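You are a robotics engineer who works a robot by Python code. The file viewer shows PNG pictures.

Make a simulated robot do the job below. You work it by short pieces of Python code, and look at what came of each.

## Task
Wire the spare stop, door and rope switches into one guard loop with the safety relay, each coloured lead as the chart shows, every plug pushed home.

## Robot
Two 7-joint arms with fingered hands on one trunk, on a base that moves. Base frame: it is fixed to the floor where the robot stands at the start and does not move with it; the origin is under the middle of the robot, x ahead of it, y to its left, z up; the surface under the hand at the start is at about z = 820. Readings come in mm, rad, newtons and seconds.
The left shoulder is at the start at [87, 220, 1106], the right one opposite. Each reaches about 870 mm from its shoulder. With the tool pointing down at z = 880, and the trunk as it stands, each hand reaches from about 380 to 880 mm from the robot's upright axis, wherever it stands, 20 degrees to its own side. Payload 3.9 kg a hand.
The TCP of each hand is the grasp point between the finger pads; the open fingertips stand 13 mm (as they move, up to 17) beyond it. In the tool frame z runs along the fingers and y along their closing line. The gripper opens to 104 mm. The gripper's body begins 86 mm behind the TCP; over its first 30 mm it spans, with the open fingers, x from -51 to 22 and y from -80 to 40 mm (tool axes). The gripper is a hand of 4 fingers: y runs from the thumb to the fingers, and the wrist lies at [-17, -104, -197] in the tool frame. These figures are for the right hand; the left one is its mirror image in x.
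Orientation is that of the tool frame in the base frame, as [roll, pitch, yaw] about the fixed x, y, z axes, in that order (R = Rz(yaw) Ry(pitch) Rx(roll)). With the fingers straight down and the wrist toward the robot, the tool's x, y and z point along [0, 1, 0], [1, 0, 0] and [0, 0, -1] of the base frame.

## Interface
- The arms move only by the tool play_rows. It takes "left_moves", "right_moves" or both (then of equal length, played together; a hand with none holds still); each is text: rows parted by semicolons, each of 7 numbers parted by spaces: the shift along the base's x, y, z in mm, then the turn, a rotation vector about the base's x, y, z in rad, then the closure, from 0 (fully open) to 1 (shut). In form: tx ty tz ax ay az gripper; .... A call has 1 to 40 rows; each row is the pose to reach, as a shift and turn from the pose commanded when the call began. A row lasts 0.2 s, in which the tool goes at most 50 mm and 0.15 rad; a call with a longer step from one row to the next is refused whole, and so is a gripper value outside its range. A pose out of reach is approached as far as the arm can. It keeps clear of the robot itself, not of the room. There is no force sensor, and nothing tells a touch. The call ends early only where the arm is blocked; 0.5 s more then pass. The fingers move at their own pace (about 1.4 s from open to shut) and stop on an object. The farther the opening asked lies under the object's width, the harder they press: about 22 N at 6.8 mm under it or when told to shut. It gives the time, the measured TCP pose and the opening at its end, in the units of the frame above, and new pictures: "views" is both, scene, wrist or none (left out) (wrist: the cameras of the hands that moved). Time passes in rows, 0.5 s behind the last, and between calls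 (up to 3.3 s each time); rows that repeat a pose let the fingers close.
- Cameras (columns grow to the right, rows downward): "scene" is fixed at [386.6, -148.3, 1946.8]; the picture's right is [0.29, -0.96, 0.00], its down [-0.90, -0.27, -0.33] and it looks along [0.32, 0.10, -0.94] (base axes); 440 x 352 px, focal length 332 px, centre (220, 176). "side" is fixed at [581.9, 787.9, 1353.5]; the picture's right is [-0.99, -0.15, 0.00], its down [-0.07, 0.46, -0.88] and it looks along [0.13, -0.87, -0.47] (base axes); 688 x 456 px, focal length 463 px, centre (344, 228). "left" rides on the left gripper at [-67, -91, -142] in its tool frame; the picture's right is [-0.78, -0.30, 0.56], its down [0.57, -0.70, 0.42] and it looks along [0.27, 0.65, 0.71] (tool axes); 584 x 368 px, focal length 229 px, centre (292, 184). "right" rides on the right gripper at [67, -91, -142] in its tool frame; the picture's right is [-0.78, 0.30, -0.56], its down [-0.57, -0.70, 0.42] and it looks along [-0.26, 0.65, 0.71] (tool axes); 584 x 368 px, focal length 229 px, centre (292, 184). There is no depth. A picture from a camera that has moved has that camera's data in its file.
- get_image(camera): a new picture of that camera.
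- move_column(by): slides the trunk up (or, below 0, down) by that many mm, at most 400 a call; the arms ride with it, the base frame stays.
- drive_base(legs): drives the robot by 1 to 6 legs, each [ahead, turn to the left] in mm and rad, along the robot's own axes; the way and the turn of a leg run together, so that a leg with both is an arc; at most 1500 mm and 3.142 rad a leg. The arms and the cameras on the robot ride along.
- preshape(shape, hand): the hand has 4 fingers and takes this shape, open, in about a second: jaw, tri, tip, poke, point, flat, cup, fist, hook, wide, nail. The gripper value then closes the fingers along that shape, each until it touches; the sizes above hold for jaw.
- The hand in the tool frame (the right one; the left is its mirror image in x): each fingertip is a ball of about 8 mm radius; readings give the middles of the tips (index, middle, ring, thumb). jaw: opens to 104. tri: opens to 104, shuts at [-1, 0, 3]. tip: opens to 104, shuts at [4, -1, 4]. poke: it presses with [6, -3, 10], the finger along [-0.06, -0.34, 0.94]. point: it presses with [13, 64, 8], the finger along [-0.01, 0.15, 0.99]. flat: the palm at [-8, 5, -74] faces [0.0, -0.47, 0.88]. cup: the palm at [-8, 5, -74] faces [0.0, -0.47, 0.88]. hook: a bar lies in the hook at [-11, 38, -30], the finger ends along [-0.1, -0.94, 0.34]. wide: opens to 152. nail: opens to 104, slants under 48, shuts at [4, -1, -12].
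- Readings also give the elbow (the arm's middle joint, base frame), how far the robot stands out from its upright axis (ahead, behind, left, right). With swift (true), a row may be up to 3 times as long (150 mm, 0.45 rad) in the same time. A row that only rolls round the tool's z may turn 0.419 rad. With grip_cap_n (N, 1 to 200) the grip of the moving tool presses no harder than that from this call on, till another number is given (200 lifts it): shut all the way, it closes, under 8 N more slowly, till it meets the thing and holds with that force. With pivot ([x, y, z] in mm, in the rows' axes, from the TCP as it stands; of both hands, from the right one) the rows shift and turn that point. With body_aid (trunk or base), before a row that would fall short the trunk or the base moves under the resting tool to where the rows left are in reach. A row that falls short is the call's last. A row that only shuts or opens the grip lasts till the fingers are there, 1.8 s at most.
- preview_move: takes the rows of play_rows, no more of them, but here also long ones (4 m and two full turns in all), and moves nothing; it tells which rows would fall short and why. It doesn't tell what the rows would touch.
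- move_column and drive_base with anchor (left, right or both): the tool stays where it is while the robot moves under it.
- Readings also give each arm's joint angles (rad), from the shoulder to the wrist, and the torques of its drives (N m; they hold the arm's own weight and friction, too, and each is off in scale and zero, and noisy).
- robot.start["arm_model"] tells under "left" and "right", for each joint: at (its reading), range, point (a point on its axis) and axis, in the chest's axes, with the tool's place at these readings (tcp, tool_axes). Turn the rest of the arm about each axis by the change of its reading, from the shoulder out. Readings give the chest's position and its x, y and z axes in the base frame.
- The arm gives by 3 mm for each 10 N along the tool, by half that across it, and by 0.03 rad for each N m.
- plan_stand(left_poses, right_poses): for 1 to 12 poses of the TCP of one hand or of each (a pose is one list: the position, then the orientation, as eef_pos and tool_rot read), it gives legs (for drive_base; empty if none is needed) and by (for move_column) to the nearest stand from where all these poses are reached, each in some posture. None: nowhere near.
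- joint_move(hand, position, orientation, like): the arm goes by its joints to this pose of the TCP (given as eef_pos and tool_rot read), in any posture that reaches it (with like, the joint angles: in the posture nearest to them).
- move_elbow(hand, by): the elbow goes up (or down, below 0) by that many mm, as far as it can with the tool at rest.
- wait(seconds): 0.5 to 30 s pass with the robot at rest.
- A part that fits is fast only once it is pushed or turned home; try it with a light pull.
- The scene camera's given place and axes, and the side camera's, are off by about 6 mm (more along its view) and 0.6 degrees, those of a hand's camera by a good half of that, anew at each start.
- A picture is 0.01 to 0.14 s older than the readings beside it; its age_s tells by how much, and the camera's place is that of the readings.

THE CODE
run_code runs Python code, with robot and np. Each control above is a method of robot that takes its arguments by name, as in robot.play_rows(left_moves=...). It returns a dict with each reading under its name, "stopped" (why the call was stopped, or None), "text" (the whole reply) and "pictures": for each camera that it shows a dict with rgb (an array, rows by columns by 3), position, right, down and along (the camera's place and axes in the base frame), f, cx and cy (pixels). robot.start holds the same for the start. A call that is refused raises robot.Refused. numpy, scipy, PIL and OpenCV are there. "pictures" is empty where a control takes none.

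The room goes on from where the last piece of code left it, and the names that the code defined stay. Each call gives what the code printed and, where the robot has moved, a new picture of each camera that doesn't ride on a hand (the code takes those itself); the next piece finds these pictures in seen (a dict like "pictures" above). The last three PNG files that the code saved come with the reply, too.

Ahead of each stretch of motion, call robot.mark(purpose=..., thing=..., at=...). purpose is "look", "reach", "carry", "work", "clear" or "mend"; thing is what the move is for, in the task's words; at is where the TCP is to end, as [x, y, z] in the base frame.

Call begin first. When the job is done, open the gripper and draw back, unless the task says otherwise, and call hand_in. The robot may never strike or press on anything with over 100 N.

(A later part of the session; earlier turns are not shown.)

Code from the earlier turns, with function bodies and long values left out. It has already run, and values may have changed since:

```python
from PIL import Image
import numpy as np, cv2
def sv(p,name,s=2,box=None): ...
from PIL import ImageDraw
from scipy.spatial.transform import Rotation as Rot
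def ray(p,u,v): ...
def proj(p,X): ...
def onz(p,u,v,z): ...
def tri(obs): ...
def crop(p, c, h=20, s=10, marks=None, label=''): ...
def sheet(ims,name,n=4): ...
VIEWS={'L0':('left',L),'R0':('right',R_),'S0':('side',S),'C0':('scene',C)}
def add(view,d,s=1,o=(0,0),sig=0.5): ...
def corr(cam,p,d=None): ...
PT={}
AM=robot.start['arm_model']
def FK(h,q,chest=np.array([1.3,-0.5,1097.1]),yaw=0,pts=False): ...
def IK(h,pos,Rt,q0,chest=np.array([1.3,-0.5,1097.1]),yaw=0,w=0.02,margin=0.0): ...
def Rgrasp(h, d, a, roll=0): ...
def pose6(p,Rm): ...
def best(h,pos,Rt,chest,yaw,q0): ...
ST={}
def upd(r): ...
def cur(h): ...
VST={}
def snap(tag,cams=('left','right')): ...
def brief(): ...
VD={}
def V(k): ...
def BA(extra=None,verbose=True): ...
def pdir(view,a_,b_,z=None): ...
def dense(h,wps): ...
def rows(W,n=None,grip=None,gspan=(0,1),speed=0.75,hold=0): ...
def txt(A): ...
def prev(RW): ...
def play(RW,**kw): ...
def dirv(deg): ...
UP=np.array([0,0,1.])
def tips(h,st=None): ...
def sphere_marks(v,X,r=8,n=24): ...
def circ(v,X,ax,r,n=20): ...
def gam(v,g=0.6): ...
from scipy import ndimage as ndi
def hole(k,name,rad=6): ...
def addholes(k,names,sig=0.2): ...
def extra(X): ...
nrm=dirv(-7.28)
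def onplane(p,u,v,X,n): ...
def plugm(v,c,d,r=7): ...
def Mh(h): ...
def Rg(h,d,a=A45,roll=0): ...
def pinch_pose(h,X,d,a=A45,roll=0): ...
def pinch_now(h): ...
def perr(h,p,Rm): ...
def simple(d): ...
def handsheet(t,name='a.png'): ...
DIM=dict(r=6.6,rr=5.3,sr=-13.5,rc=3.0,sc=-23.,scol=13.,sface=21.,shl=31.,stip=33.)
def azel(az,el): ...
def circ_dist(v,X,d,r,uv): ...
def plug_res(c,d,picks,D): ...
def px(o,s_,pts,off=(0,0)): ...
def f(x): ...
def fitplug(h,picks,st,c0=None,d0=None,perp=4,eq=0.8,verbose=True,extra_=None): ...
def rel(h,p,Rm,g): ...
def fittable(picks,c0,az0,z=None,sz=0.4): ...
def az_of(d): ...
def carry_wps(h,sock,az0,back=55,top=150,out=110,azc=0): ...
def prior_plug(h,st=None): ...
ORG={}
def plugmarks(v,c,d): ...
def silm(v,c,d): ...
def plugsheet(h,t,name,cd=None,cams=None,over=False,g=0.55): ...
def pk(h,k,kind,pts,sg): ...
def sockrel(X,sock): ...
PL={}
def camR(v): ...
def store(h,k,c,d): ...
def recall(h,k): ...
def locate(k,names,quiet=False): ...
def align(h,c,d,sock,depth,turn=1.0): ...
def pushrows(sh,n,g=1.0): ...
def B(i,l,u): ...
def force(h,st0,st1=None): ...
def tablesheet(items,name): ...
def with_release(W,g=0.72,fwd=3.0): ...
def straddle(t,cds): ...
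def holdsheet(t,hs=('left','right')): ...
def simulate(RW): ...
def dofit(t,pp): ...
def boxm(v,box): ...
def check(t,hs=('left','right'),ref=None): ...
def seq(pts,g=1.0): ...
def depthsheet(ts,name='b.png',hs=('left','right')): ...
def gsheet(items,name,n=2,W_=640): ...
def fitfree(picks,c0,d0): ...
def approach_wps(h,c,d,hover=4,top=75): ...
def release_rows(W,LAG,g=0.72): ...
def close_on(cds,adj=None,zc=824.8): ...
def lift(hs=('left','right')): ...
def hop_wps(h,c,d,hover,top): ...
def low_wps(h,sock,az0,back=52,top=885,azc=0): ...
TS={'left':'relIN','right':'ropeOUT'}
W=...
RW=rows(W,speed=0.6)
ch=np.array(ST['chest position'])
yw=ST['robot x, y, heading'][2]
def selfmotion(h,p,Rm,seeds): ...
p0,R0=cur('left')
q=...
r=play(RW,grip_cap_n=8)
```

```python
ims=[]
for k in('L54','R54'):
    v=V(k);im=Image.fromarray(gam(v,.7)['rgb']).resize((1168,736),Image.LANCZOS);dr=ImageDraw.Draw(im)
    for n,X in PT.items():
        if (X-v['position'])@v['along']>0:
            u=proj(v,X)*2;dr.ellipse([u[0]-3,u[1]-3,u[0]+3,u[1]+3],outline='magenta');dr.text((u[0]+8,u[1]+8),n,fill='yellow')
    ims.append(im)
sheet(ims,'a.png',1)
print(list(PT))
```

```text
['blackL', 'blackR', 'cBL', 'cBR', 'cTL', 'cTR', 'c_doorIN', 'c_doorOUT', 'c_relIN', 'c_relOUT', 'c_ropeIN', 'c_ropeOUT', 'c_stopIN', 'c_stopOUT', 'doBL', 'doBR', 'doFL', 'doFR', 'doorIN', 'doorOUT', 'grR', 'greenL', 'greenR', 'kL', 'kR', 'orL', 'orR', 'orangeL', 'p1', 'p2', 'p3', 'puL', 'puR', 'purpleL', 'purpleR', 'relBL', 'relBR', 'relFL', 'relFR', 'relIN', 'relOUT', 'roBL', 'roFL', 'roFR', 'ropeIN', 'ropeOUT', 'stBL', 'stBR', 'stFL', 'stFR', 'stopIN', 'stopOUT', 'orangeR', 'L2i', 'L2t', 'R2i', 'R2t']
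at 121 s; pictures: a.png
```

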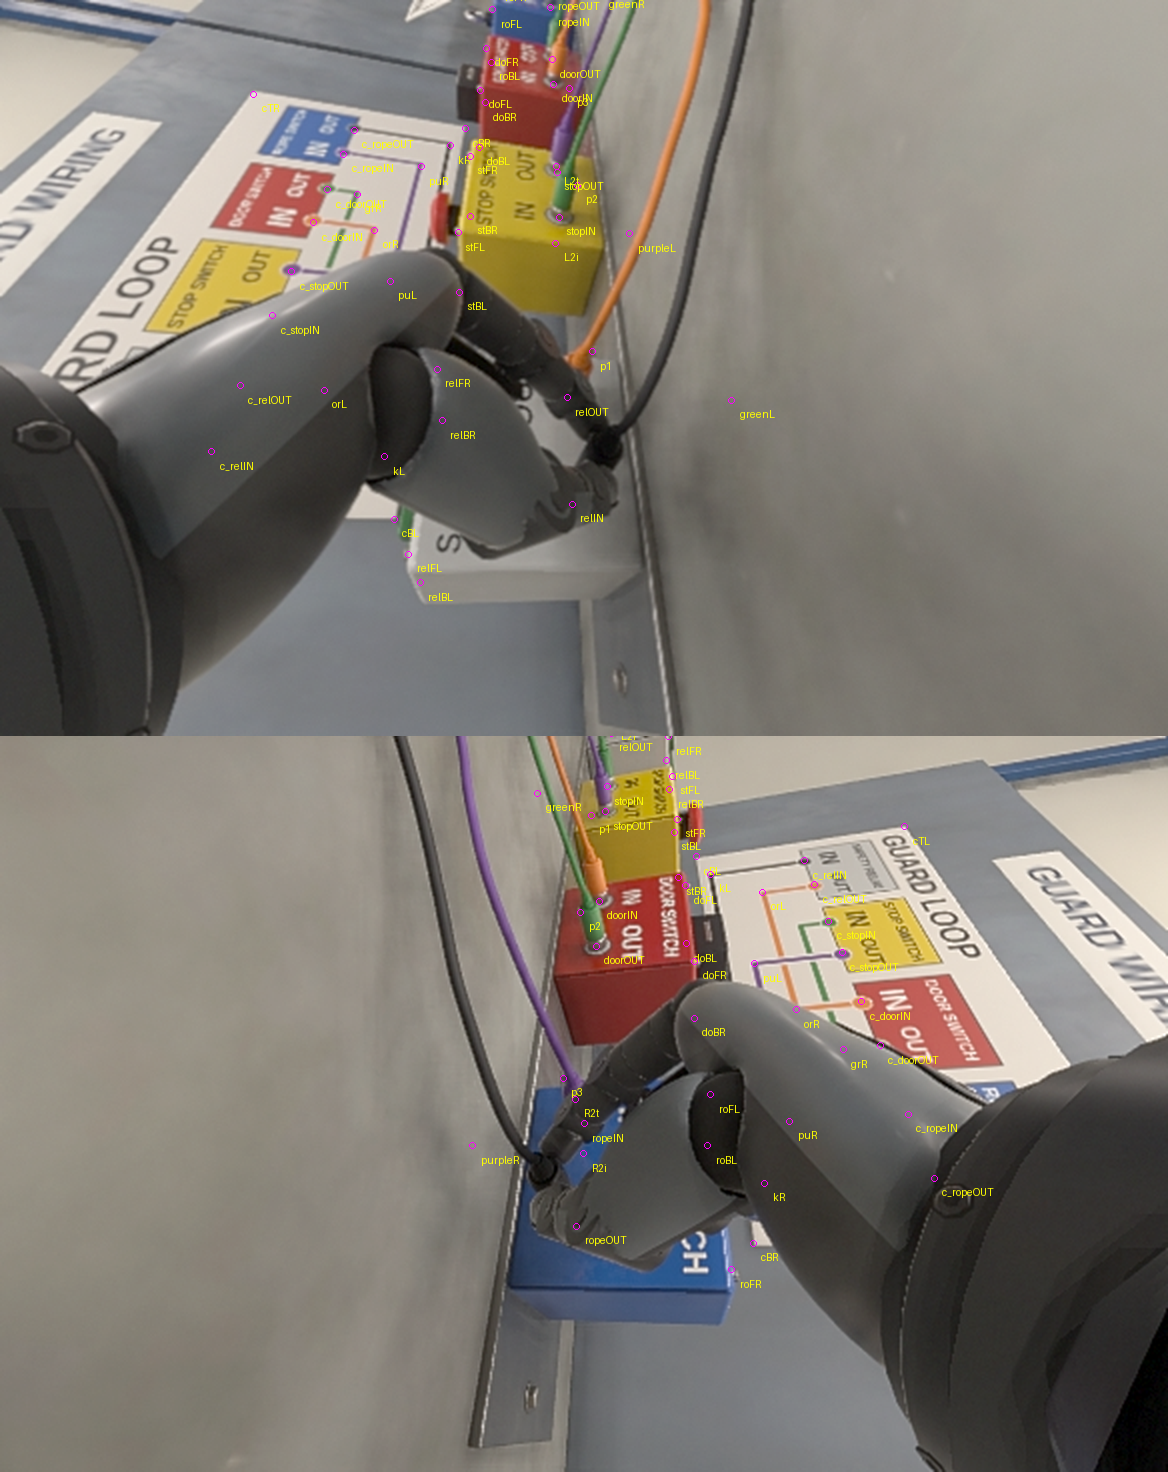

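```python
def stretch(v,lo,hi):
    w=dict(v);w['rgb']=np.clip((v['rgb'].astype(float)-lo)/(hi-lo)*255,0,255).astype(np.uint8);return w
ims=[]
for h,k in(('left','L54'),('right','R54')):
    o,s_,off=ORG[(h,k)];v=V(k);uv=(o[0]+16,o[1]+16);print(v['rgb'][o[1]:o[1]+32,o[0]:o[0]+32].min())
    ims.append(crop(stretch(v,0,45),uv,16,20,None,k))
for h,k,b in(('left','L54','rel'),('right','R54','rope')):
    v=V(k);X=PT[TS[h]]+B(0,25 if h=='left' else -25,10)
    ims.append(crop(gam(v,.8),proj(v,X),64,5,boxm(v,b),k))
sheet(ims,'a.png',2)
ims=[]
for h,k,ns in(('left','L54',['stopIN','stopOUT']),('right','R54',['doorOUT','doorIN'])):
    v=V(k)
    for n in ns: ims.append(crop(gam(v,.8),proj(v,PT[n]-8*nrm),16,12,circ(v,PT[n],nrm,10.5,16)+circ(v,PT[n]-8.6*nrm,nrm,7.2,14),k+n))
sheet(ims,'b.png',4)
```

```text
0
0
at 121 s; pictures: a.png, b.png
```

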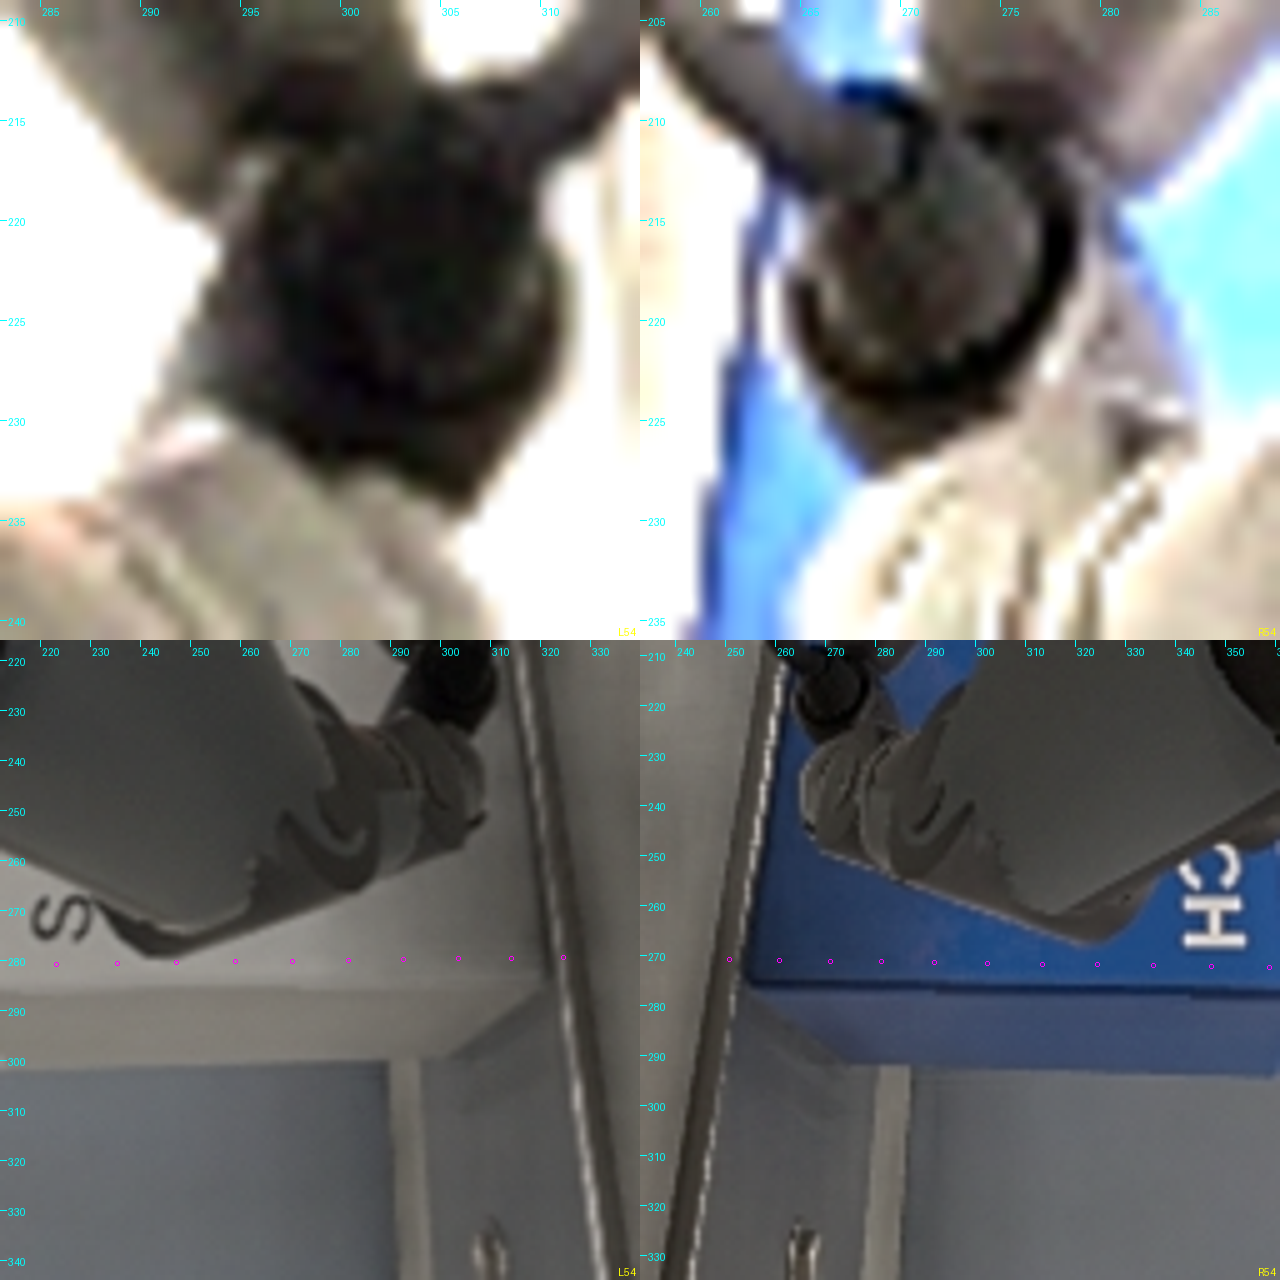

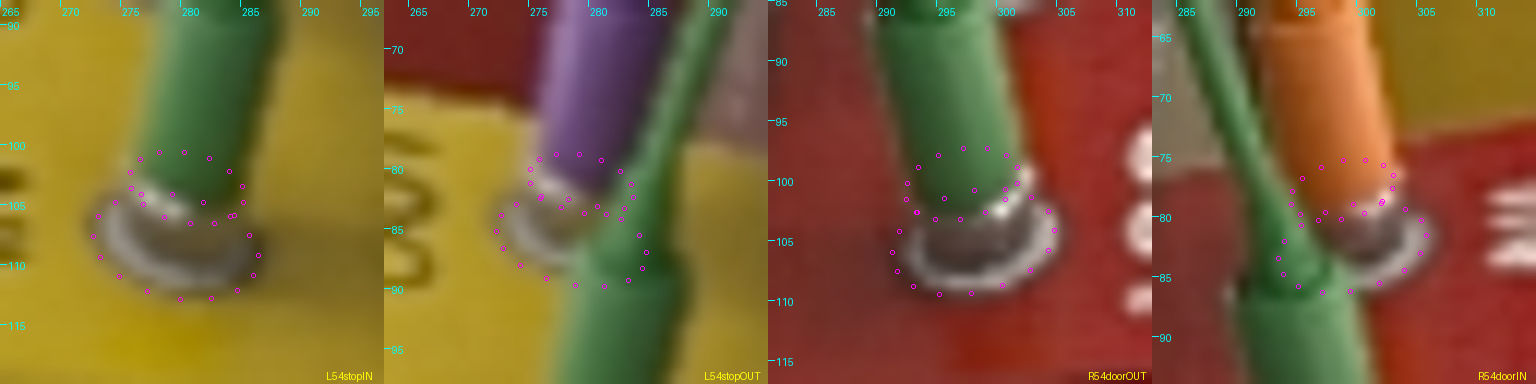

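```python
VD['L54']=np.zeros(6);VD['R54']=np.zeros(6)
pL=[pk('left','L54','ring',[(275,250),(300,335),(350,385),(430,405),(510,380),(545,310)],0.7),
    pk('left','L54','sil',[(200,275),(160,350),(112,450),(555,378),(520,435),(485,495)],0.5),
    pk('left','S54','sil',[(1070,256),(1130,270),(1180,281),(1020,442)],0.4),pk('left','S54','col',[(998,380),(1014,315)],0.6),pk('left','S54','stip',[(795,315)],1.2)]
pR=[pk('right','R54','ring',[(420,230),(400,320),(340,380),(260,400),(190,375),(160,310)],0.5),
    pk('right','R54','sil',[(150,360),(185,420),(220,470),(490,228),(530,310),(565,400)],0.5),
    pk('right','S54','sil',[(1000,283),(1040,288),(990,374),(1020,377)],0.4),pk('right','S54','col',[(980,350)],0.6),pk('right','S54','stip',[(868,325)],0.7)]
dofit(54,{'left':pL,'right':pR})
plugsheet('left',54,'a.png',PL['left'],over=True);plugsheet('right',54,'b.png',PL['right'],over=True)
```

```text
left c [799.31 272.08 856.95] az,el [-3.22  2.59] +- [2.13 1.78] tip [830.83 270.3  858.38] +- [0.92 2.   1.48]
   pinch at s -8.2 off axis [-0.18  0.75  4.94] cost 5.0 / 23 perp -4.4 res [-0.3 -0.2  0.2  0.2  0.5  0.6 -0.5 -0.1 -0.1 -1.2 -1.2 -1.1 -0.1 -0.5 -0.7 -0.7 -0.4 -0.4 -1.7 -0.7 -0.5 -0.7 -1.1]
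  tip rel socket (in, left, up) [-13.45   0.39  -1.01] rear [-57.9   -2.76  -3.03]
right c [ 705.13 -438.33  858.07] az,el [-5.22 -0.44] +- [2.29 1.49] tip [ 736.6  -441.2   857.83] +- [1.18 1.66 0.97]
   pinch at s -5.7 off axis [-0.05 -0.79  2.27] cost 5.2 / 22 perp 0.9 res [-0.4 -0.5  0.   0.7  1.2  0.5 -1.8 -1.2 -1.2  0.4  0.1 -1.  -0.5 -0.7 -1.  -0.9  0.3 -0.1 -0.4 -0.6  0.2 -0.4]
  tip rel socket (in, left, up) [-16.44   2.2   -1.27] rear [-61.01   0.59  -0.93]
at 121 s; pictures: a.png, b.png
```

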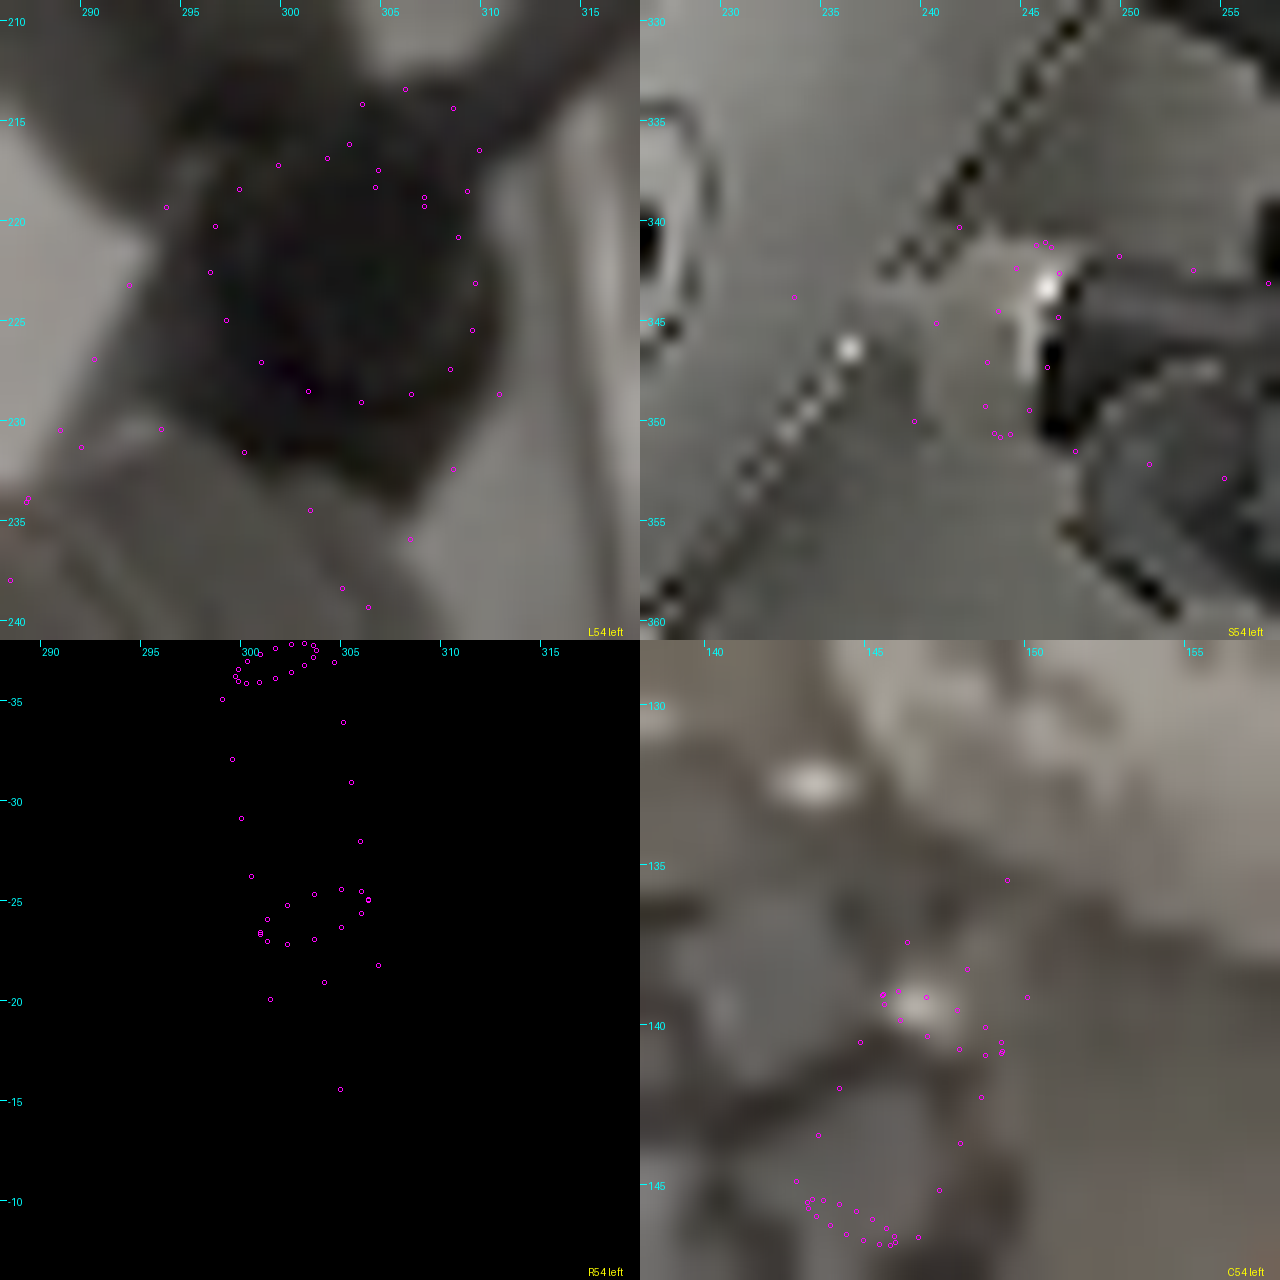

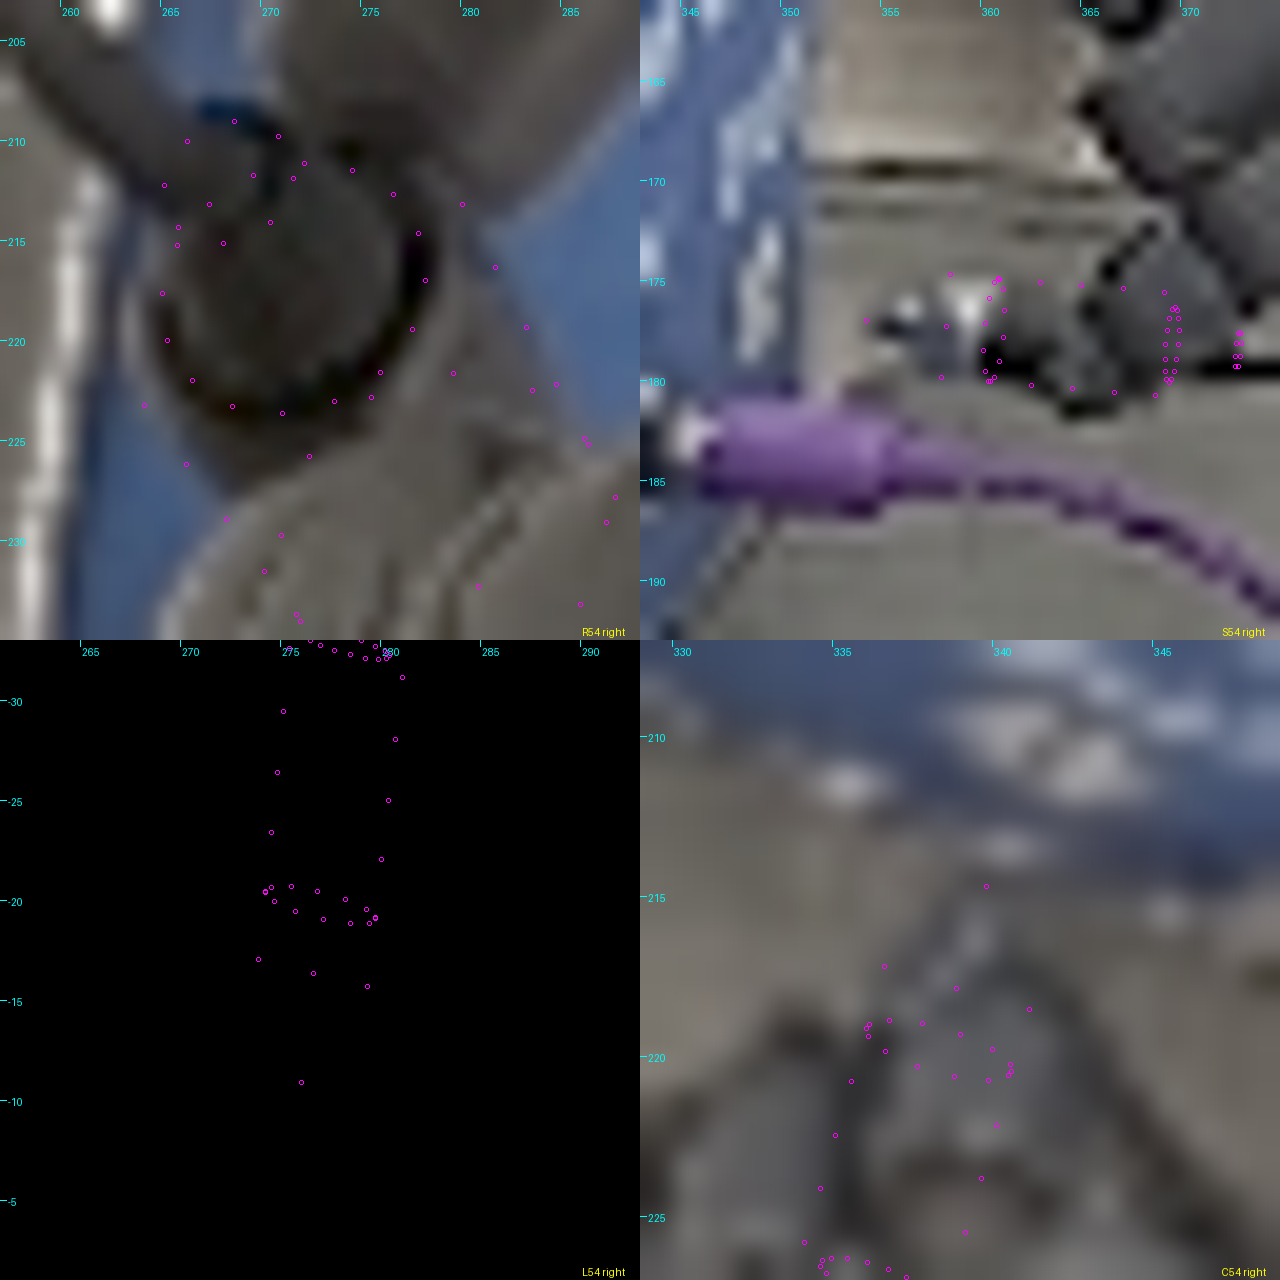

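```python
def vis_circ_dist(v,c,d,r,uv):
    a=np.cross(d,UP);a/=np.linalg.norm(a);b=np.cross(d,a);th=np.linspace(0,2*np.pi,241)
    N=np.outer(np.cos(th),a)+np.outer(np.sin(th),b);X=c+r*N
    ok=np.einsum('ij,ij->i',N,v['position']-X)>0
    U=np.array([proj(v,x) for x in X[ok]]);dd=np.linalg.norm(U-uv,axis=1);j=dd.argmin()
    e=proj(v,c+d)-proj(v,c);return np.sign((uv-U[j])@e)*dd[j]
_old_plug_res=plug_res
def plug_res(c,d,picks,D):
    r=[]
    for pk_ in picks:
        k,kind,uvs,sg=pk_
        if kind=='col':
            v=V(k) if isinstance(k,str) else k
            r+=[vis_circ_dist(v,c+D['scol']*d,d,D['r'],np.array(uv))/sg for uv in uvs]
        else: r+=_old_plug_res(c,d,[pk_],D)
    return r
dofit(54,{'left':pL,'right':pR})
plugsheet('left',54,'a.png',PL['left'],cams=None,over=True)
```

```text
left c [795.01 273.22 857.32] az,el [-8.25 -0.73] +- [2.14 1.69] tip [826.28 268.69 856.92] +- [0.88 1.7  1.27]
   pinch at s -4.1 off axis [-0.02 -0.52  4.15] cost 4.1 / 23 perp 0.7 res [-0.5 -0.2  0.3  0.4  0.7  0.1 -1.  -0.4  0.  -1.4 -1.4 -1.2 -0.2 -0.4 -0.5 -0.7 -0.4 -0.4  1.1 -0.5  0.3  0.1 -0. ]
  tip rel socket (in, left, up) [-17.76  -1.79  -2.48] rear [-62.35  -1.03  -1.9 ]
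right c [ 705.14 -438.33  858.07] az,el [-5.24 -0.42] +- [2.27 1.48] tip [ 736.61 -441.21  857.83] +- [1.16 1.65 0.96]
   pinch at s -5.8 off axis [-0.06 -0.79  2.27] cost 5.2 / 22 perp 0.9 res [-0.4 -0.5  0.   0.7  1.2  0.5 -1.8 -1.2 -1.2  0.4  0.1 -1.  -0.5 -0.7 -1.  -0.9  0.3 -0.1 -0.4 -0.6  0.2 -0.4]
  tip rel socket (in, left, up) [-16.43   2.19  -1.26] rear [-61.     0.6   -0.93]
at 121 s; pictures: a.png
```

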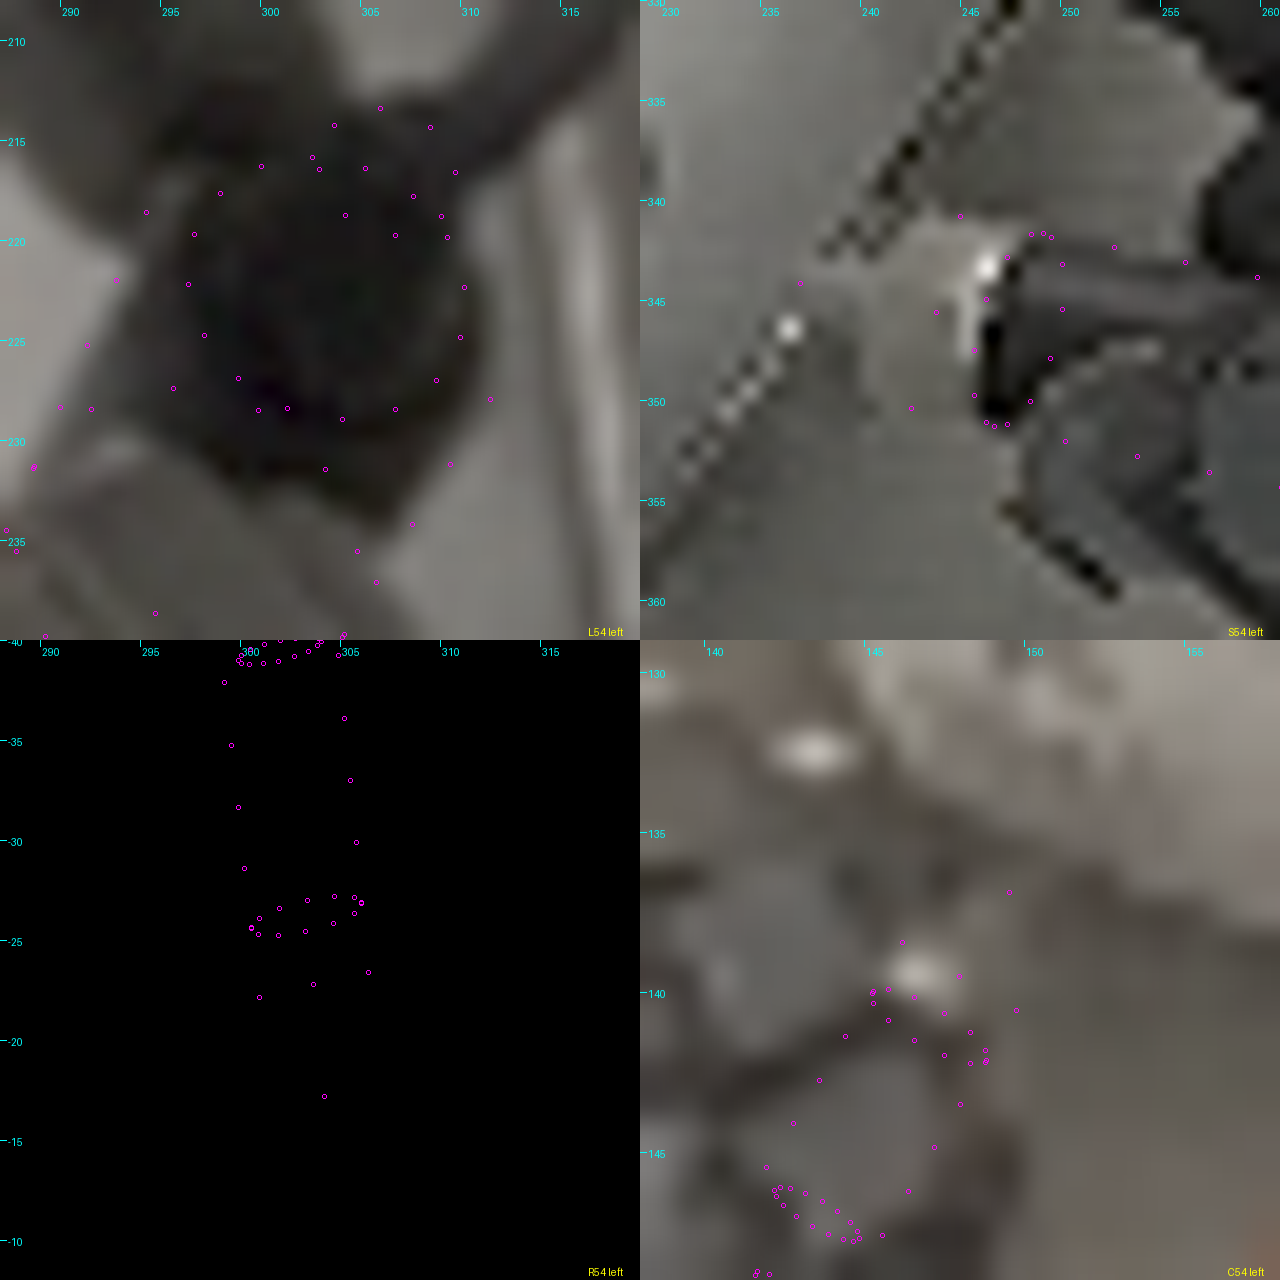

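```python
plugsheet('left',54,'a.png');plugsheet('right',54,'a.png')
pR2=pR+[pk('right','R54','cone',[(225,92),(262,112),(272,160)],0.7)]
dofit(54,{'left':pL,'right':pR2})
W={h:[align(h,*PL[h],TS[h],-3.5)] for h in('left','right')}
RW=rows(W,n=4)
print({h:RW[h][-1].round(3) for h in RW})
robot.mark(purpose='carry',thing='black lead plugs to relay IN and rope OUT',at=[float(x) for x in W['left'][0][0]])
r=play(RW);print(r['stopped'])
VIS={'left':[],'right':[]}
def check2(t,hs=('left','right'),ref=None):
    snap(t,('left','right','side','scene'));ims=[]
    for h in hs:
        own='L' if h=='left' else 'R'
        c,d=recall(h,own+str(t));PL[h]=(c,d);X=PT[TS[h]]
        print(h,'tip rel',sockrel(c+DIM['stip']*d,TS[h]),'rear',sockrel(c-13*d,TS[h]),ST[h+'_fingertips'][0],ST[h+'_fingertips'][3],'F',force(h,VST[ref]) if ref else '')
        v=V(own+str(t));ims.append(crop(gam(v,.5),proj(v,c-10*d),16,13,plugmarks(v,c,d),own+str(t)))
        v=V('S'+str(t));ims.append(crop(gam(v,.75),proj(v,X-9*nrm),13,16,[proj(v,X-s_*nrm) for s_ in(0,4,21,26)]+[proj(v,c+DIM['stip']*d)],'S'+str(t)+h))
        v=V('C'+str(t));ims.append(crop(gam(v,.75),proj(v,X-9*nrm),8,26,[proj(v,X-s_*nrm) for s_ in(0,4,21,26)],'C'+str(t)+h))
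    sheet(ims,'a.png',3)
check2(55)
ims=[]
for h,k,ns in(('left','L55',['stopIN','stopOUT']),('right','R55',['doorOUT','doorIN'])):
    v=V(k)
    for n in ns: ims.append(crop(gam(v,.8),proj(v,PT[n]-8*nrm),16,12,circ(v,PT[n],nrm,10.5,16)+circ(v,PT[n]-8.6*nrm,nrm,7.2,14),k+n))
sheet(ims,'b.png',4)
```

```text
left c [795.01 273.22 857.32] az,el [-8.25 -0.73] +- [2.14 1.69] tip [826.28 268.69 856.92] +- [0.88 1.7  1.27]
   pinch at s -4.1 off axis [-0.02 -0.52  4.15] cost 4.1 / 23 perp 0.7 res [-0.5 -0.2  0.3  0.4  0.7  0.1 -1.  -0.4  0.  -1.4 -1.4 -1.2 -0.2 -0.4 -0.5 -0.7 -0.4 -0.4  1.1 -0.5  0.3  0.1 -0. ]
  tip rel socket (in, left, up) [-17.76  -1.79  -2.48] rear [-62.35  -1.03  -1.9 ]
right c [ 705.26 -438.33  858.09] az,el [-5.57  0.35] +- [2.07 1.45] tip [ 736.71 -441.39  858.28] +- [1.13 1.53 0.97]
   pinch at s -5.8 off axis [-0.1  -0.83  2.33] cost 6.1 / 25 perp 0.5 res [-0.1 -0.2  0.3  0.8  1.1  0.3 -2.  -1.3 -1.2  0.5  0.1 -1.2 -0.7 -0.8 -0.8 -0.8  0.2 -0.1 -0.6  0.6 -0.3 -1.1 -0.6  0.1 -0.5]
  tip rel socket (in, left, up) [-16.3    2.02  -0.82] rear [-60.88   0.69  -1.09]
{'left': array([14.15, -0.6 ,  2.03, -0.  , -0.01,  0.02,  1.  ]), 'right': array([12.55, -2.53,  1.04,  0.  ,  0.01, -0.03,  1.  ])}
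None
left tip rel [-1.82  2.4   1.46] rear [-46.42   2.25   1.36] [-8.5, 13.5, 3.9] [-0.8, -12.4, 2.8] F 
right tip rel [-4.41  0.89 -1.44] rear [-49.01   0.65  -1.34] [8.4, 12.8, 3.8] [0.1, -12.6, 2.9] F
at 122 s; pictures: scene, side, a.png, b.png
```

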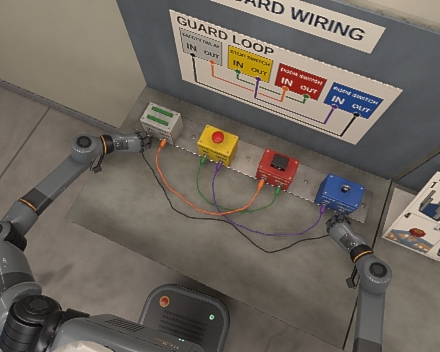

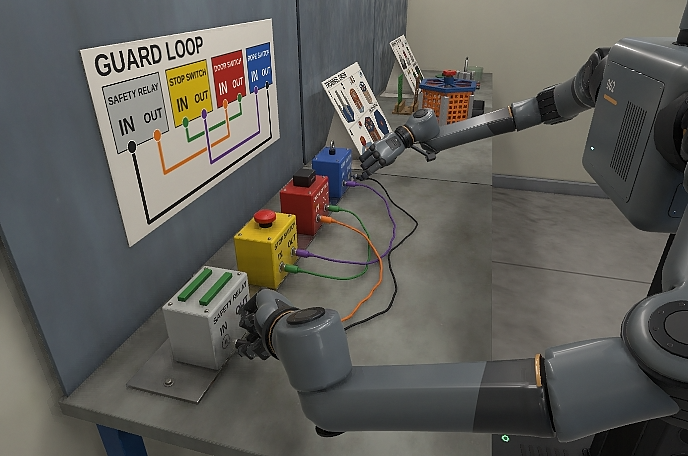

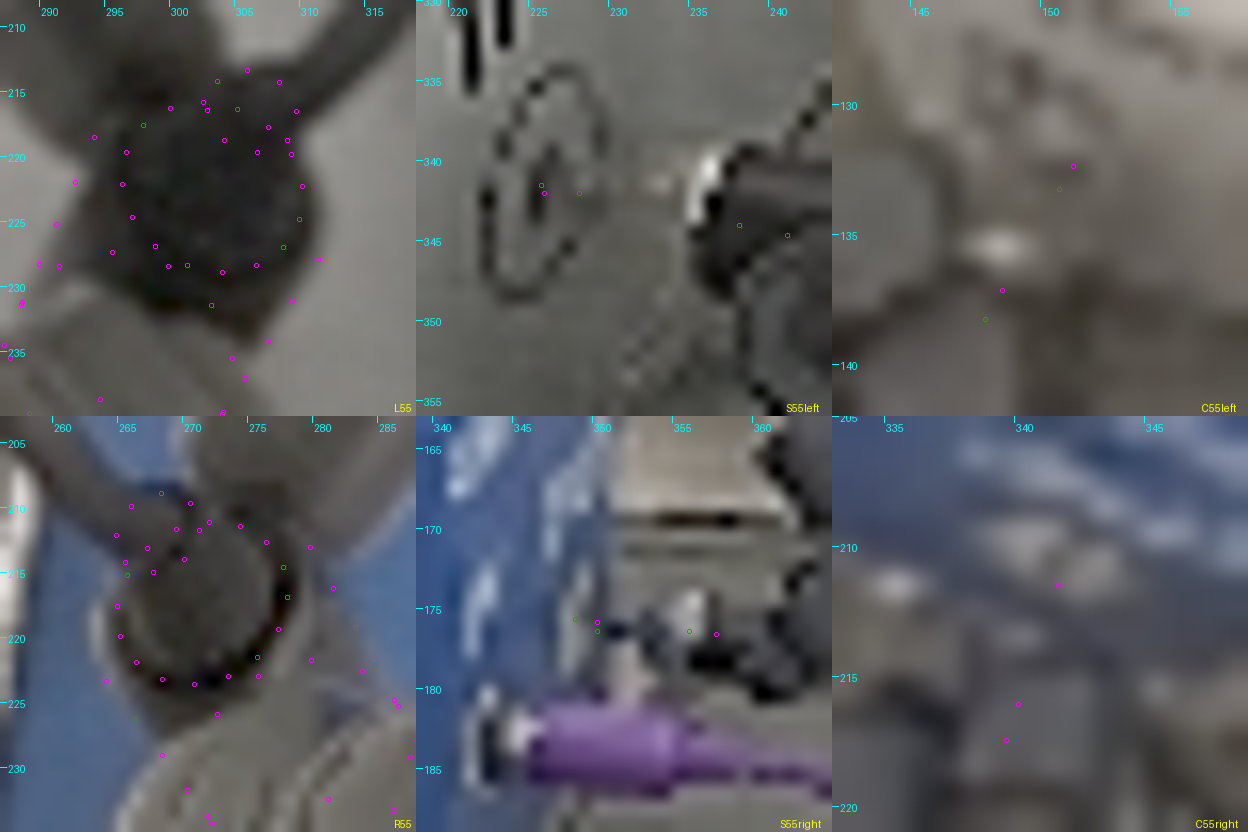

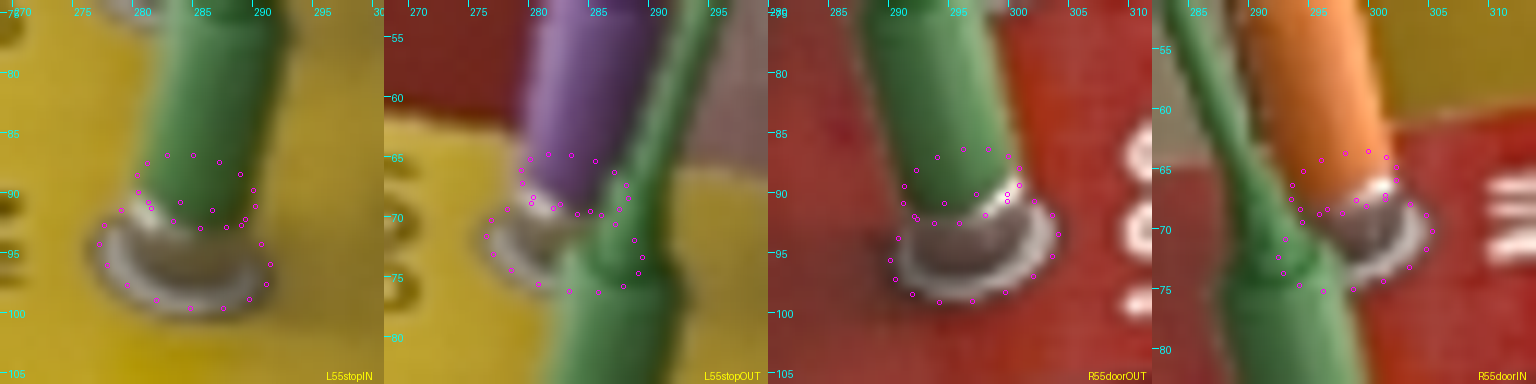

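```python
def edge_lat(k,box,sg,zs=(-20,-10,0,10,20,30,40),w0=59.7,dbg=False):
    v=V(k);g=v['rgb'].astype(float).sum(2);c=(PT[box+'IN']+PT[box+'OUT'])/2
    ws=np.arange(w0-5,w0+5.01,0.1);prof=np.zeros(len(ws))
    for z in np.arange(-20,41,1.0):
        U=np.array([proj(v,c+B(0,sg*w,z)) for w in ws]);prof+=ndi.map_coordinates(g,[U[:,1]-.5,U[:,0]-.5],order=3)
    prof/=61;gr=np.gradient(ndi.gaussian_filter1d(prof,3))
    if dbg: print(prof[::5].round())
    return round(ws[gr.argmax()],2),round(gr.max(),1),round(ws[gr.argmin()],2),round(gr.min(),1)
for k in('L44','L45','L46','L47','L48','L49','L50','L54','L55'):
    v=V(k);print(k,proj(v,PT['relIN']+B(0,30,0)).round(),edge_lat(k,'rel',1))
for k in [k for k in VIEWS if k[0]=='R']:
    v=V(k);X=PT['ropeOUT']+B(0,-30,0);uv=proj(v,X);z=(X-v['position'])@v['along']
    if 0<z<260 and 20<uv[0]<560 and 20<uv[1]<350 and np.linalg.norm(v['along']-V('R55')['along'])<0.3: print(k,uv.round(),edge_lat(k,'rope',-1),k in VD and VD[k][:3].round(1))
```

```text
L44 [291. 373.] (np.float64(59.6), np.float64(0.0), np.float64(56.5), np.float64(-9.8))
L45 [298. 369.] (np.float64(55.1), np.float64(0.3), np.float64(57.3), np.float64(-9.3))
L46 [300. 372.] (np.float64(60.3), np.float64(0.0), np.float64(55.5), np.float64(-8.7))
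L47 [300. 371.] (np.float64(60.9), np.float64(0.0), np.float64(56.1), np.float64(-8.7))
L48 [302. 373.] (np.float64(60.0), np.float64(0.0), np.float64(55.4), np.float64(-8.2))
L49 [302. 374.] (np.float64(59.4), np.float64(0.0), np.float64(55.5), np.float64(-6.9))
L50 [300. 374.] (np.float64(59.5), np.float64(0.0), np.float64(55.4), np.float64(-7.6))
L54 [288. 286.] (np.float64(55.1), np.float64(0.9), np.float64(58.9), np.float64(-2.8))
L55 [295. 276.] (np.float64(56.8), np.float64(2.4), np.float64(61.0), np.float64(-0.8))
R54 [286. 277.] (np.float64(60.2), np.float64(7.5), np.float64(58.4), np.float64(-8.5)) [0. 0. 0.]
R55 [284. 272.] (np.float64(59.7), np.float64(8.9), np.float64(58.0), np.float64(-7.4)) False
at 122 s; pictures: none, as the robot has not moved
```

```python
ims=[]
for h,b,sg in(('L','rel',1),('R','rope',-1)):
    for t in(54,55):
        v=V(h+str(t));c=(PT[b+'IN']+PT[b+'OUT'])/2;X=c+B(0,sg*60,-12)
        m=[proj(v,c+B(0,sg*60,z)) for z in np.arange(-32,20,4)]+[proj(v,c+B(0,sg*w,-32)) for w in range(40,60,4)]
        w_=stretch(v,30,150) if h=='L' else gam(v,.7)
        ims.append(crop(w_,proj(v,X),32,10,m,h+str(t)))
sheet(ims,'a.png',2)
# other boxes' edges in views tied to an empty socket
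for k in VIEWS:
    if k[0] in 'LR' and k in VD and np.abs(VD[k]).sum()>0:
        v=V(k)
        for b in('rel','stop','door','rope'):
            for sg in(1,-1):
                X=(PT[b+'IN']+PT[b+'OUT'])/2+B(0,sg*60,10);uv=proj(v,X);z=(X-v['position'])@v['along']
                if 0<z<230 and 20<uv[0]<560 and 262<uv[1]<350: print(k,b,sg,uv.round(),[float(x) for x in edge_lat(k,b,sg)])
```

```text
L23 stop 1 [278. 281.] [56.4, 1.5, 60.2, -2.1]
R23 door -1 [300. 275.] [60.0, 7.9, 58.4, -9.2]
L24 stop 1 [276. 279.] [61.2, 1.9, 59.7, -0.5]
R24 door -1 [295. 272.] [60.1, 7.7, 58.4, -8.0]
L25 stop 1 [282. 280.] [57.2, 1.7, 59.7, -0.4]
L26 stop 1 [282. 279.] [61.3, 2.6, 64.2, -0.3]
L27 stop 1 [281. 276.] [57.7, 1.7, 64.3, -0.2]
L30 stop 1 [281. 276.] [57.6, 1.9, 64.3, -0.3]
L31 stop 1 [281. 276.] [57.6, 1.8, 64.3, -0.3]
L32 stop 1 [281. 276.] [57.7, 1.9, 64.3, -0.3]
L33 stop 1 [282. 277.] [60.6, 1.8, 64.1, -0.4]
L34 stop 1 [282. 277.] [56.6, 1.7, 64.1, -0.4]
L35 stop 1 [281. 277.] [57.3, 1.7, 63.9, -0.5]
at 122 s; pictures: a.png
```

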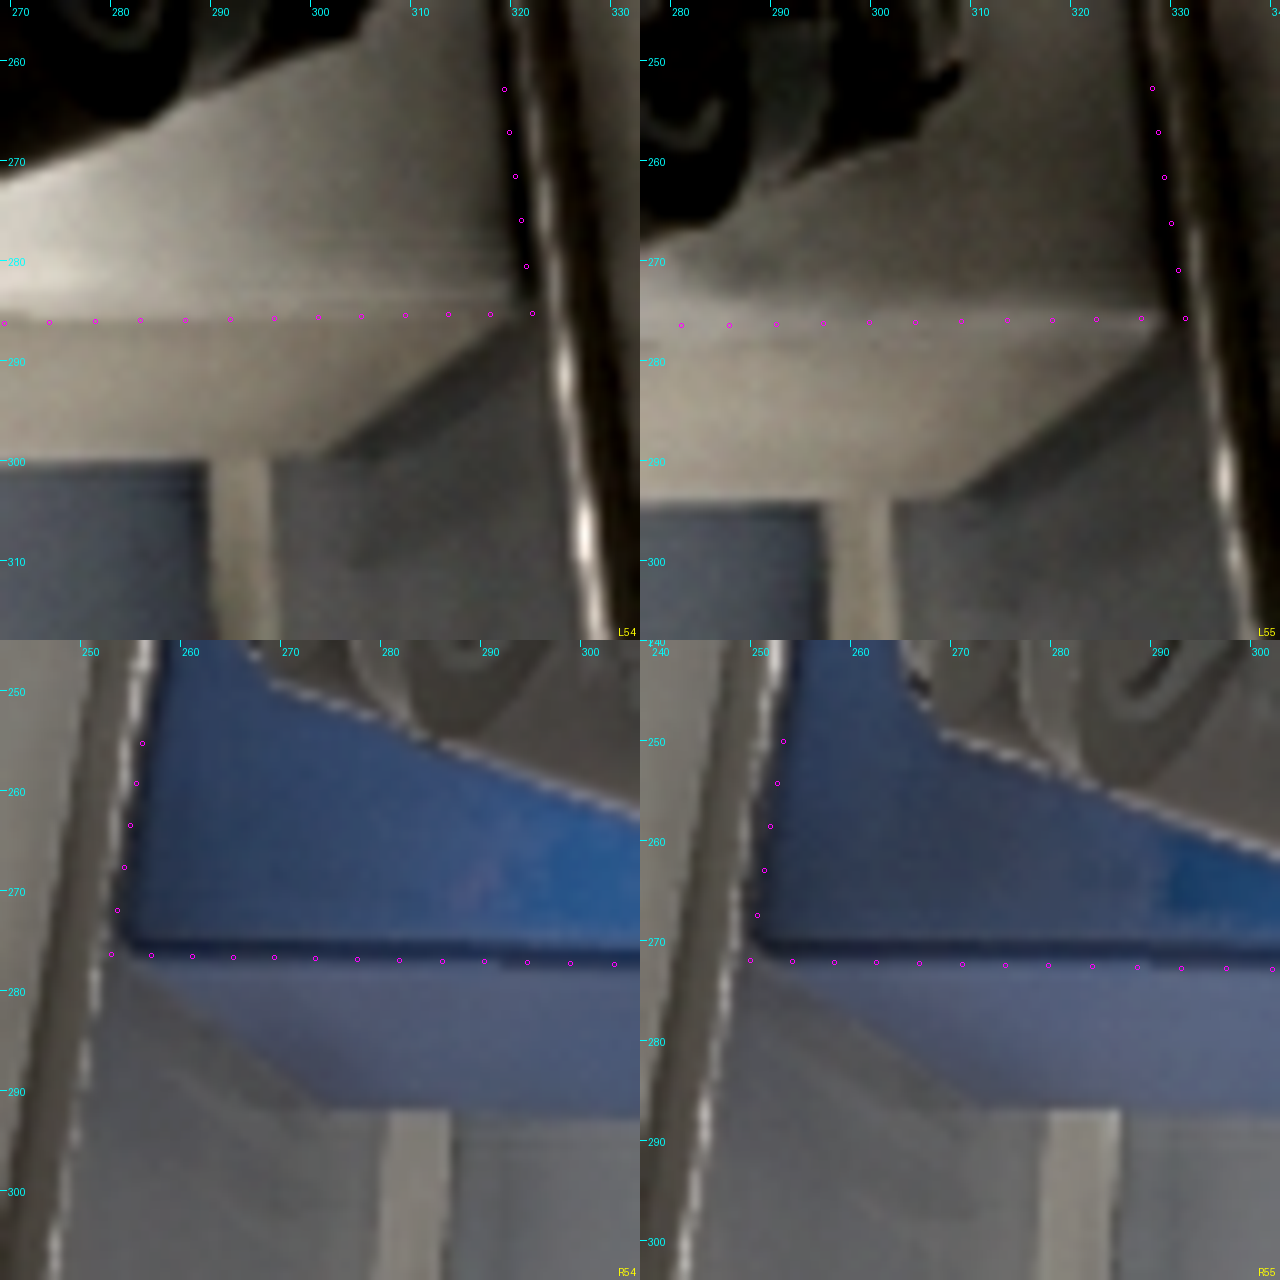

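```python
robot.mark(purpose='work',thing='black plugs: enter relay IN and rope OUT',at=[float(x) for x in cur('left')[0]+8*nrm])
RW={'left':seq([(0.3,-1.1,-0.7),(2.5,-1.2,-0.8),(5,-1.2,-0.8),(7.5,-1.2,-0.8)]),'right':seq([(1.5,-0.5,1.3),(4,-0.5,1.3),(6.7,-0.5,1.2),(9.3,-0.5,1.1)])}
r=play(RW);print(r['stopped'])
check2(56,ref='L55')
print(edge_lat('R56','rope',-1),edge_lat('L56','rel',1))
```

```text
None
left tip rel [4.07 0.77 0.24] rear [-40.53   0.64   0.15] [-8.0, 12.3, 4.3] [-0.9, -13.1, 2.6] F [ 4.5  0.2 -0.2]
right tip rel [5.38 0.96 0.01] rear [-39.22   0.71   0.18] [7.9, 13.2, 3.8] [0.4, -11.6, 2.4] F [ 6.7  0.5 -1.1]
(np.float64(60.8), np.float64(8.0), np.float64(58.9), np.float64(-6.8)) (np.float64(57.1), np.float64(2.8), np.float64(60.1), np.float64(-0.3))
at 123 s; pictures: scene, side, a.png
```

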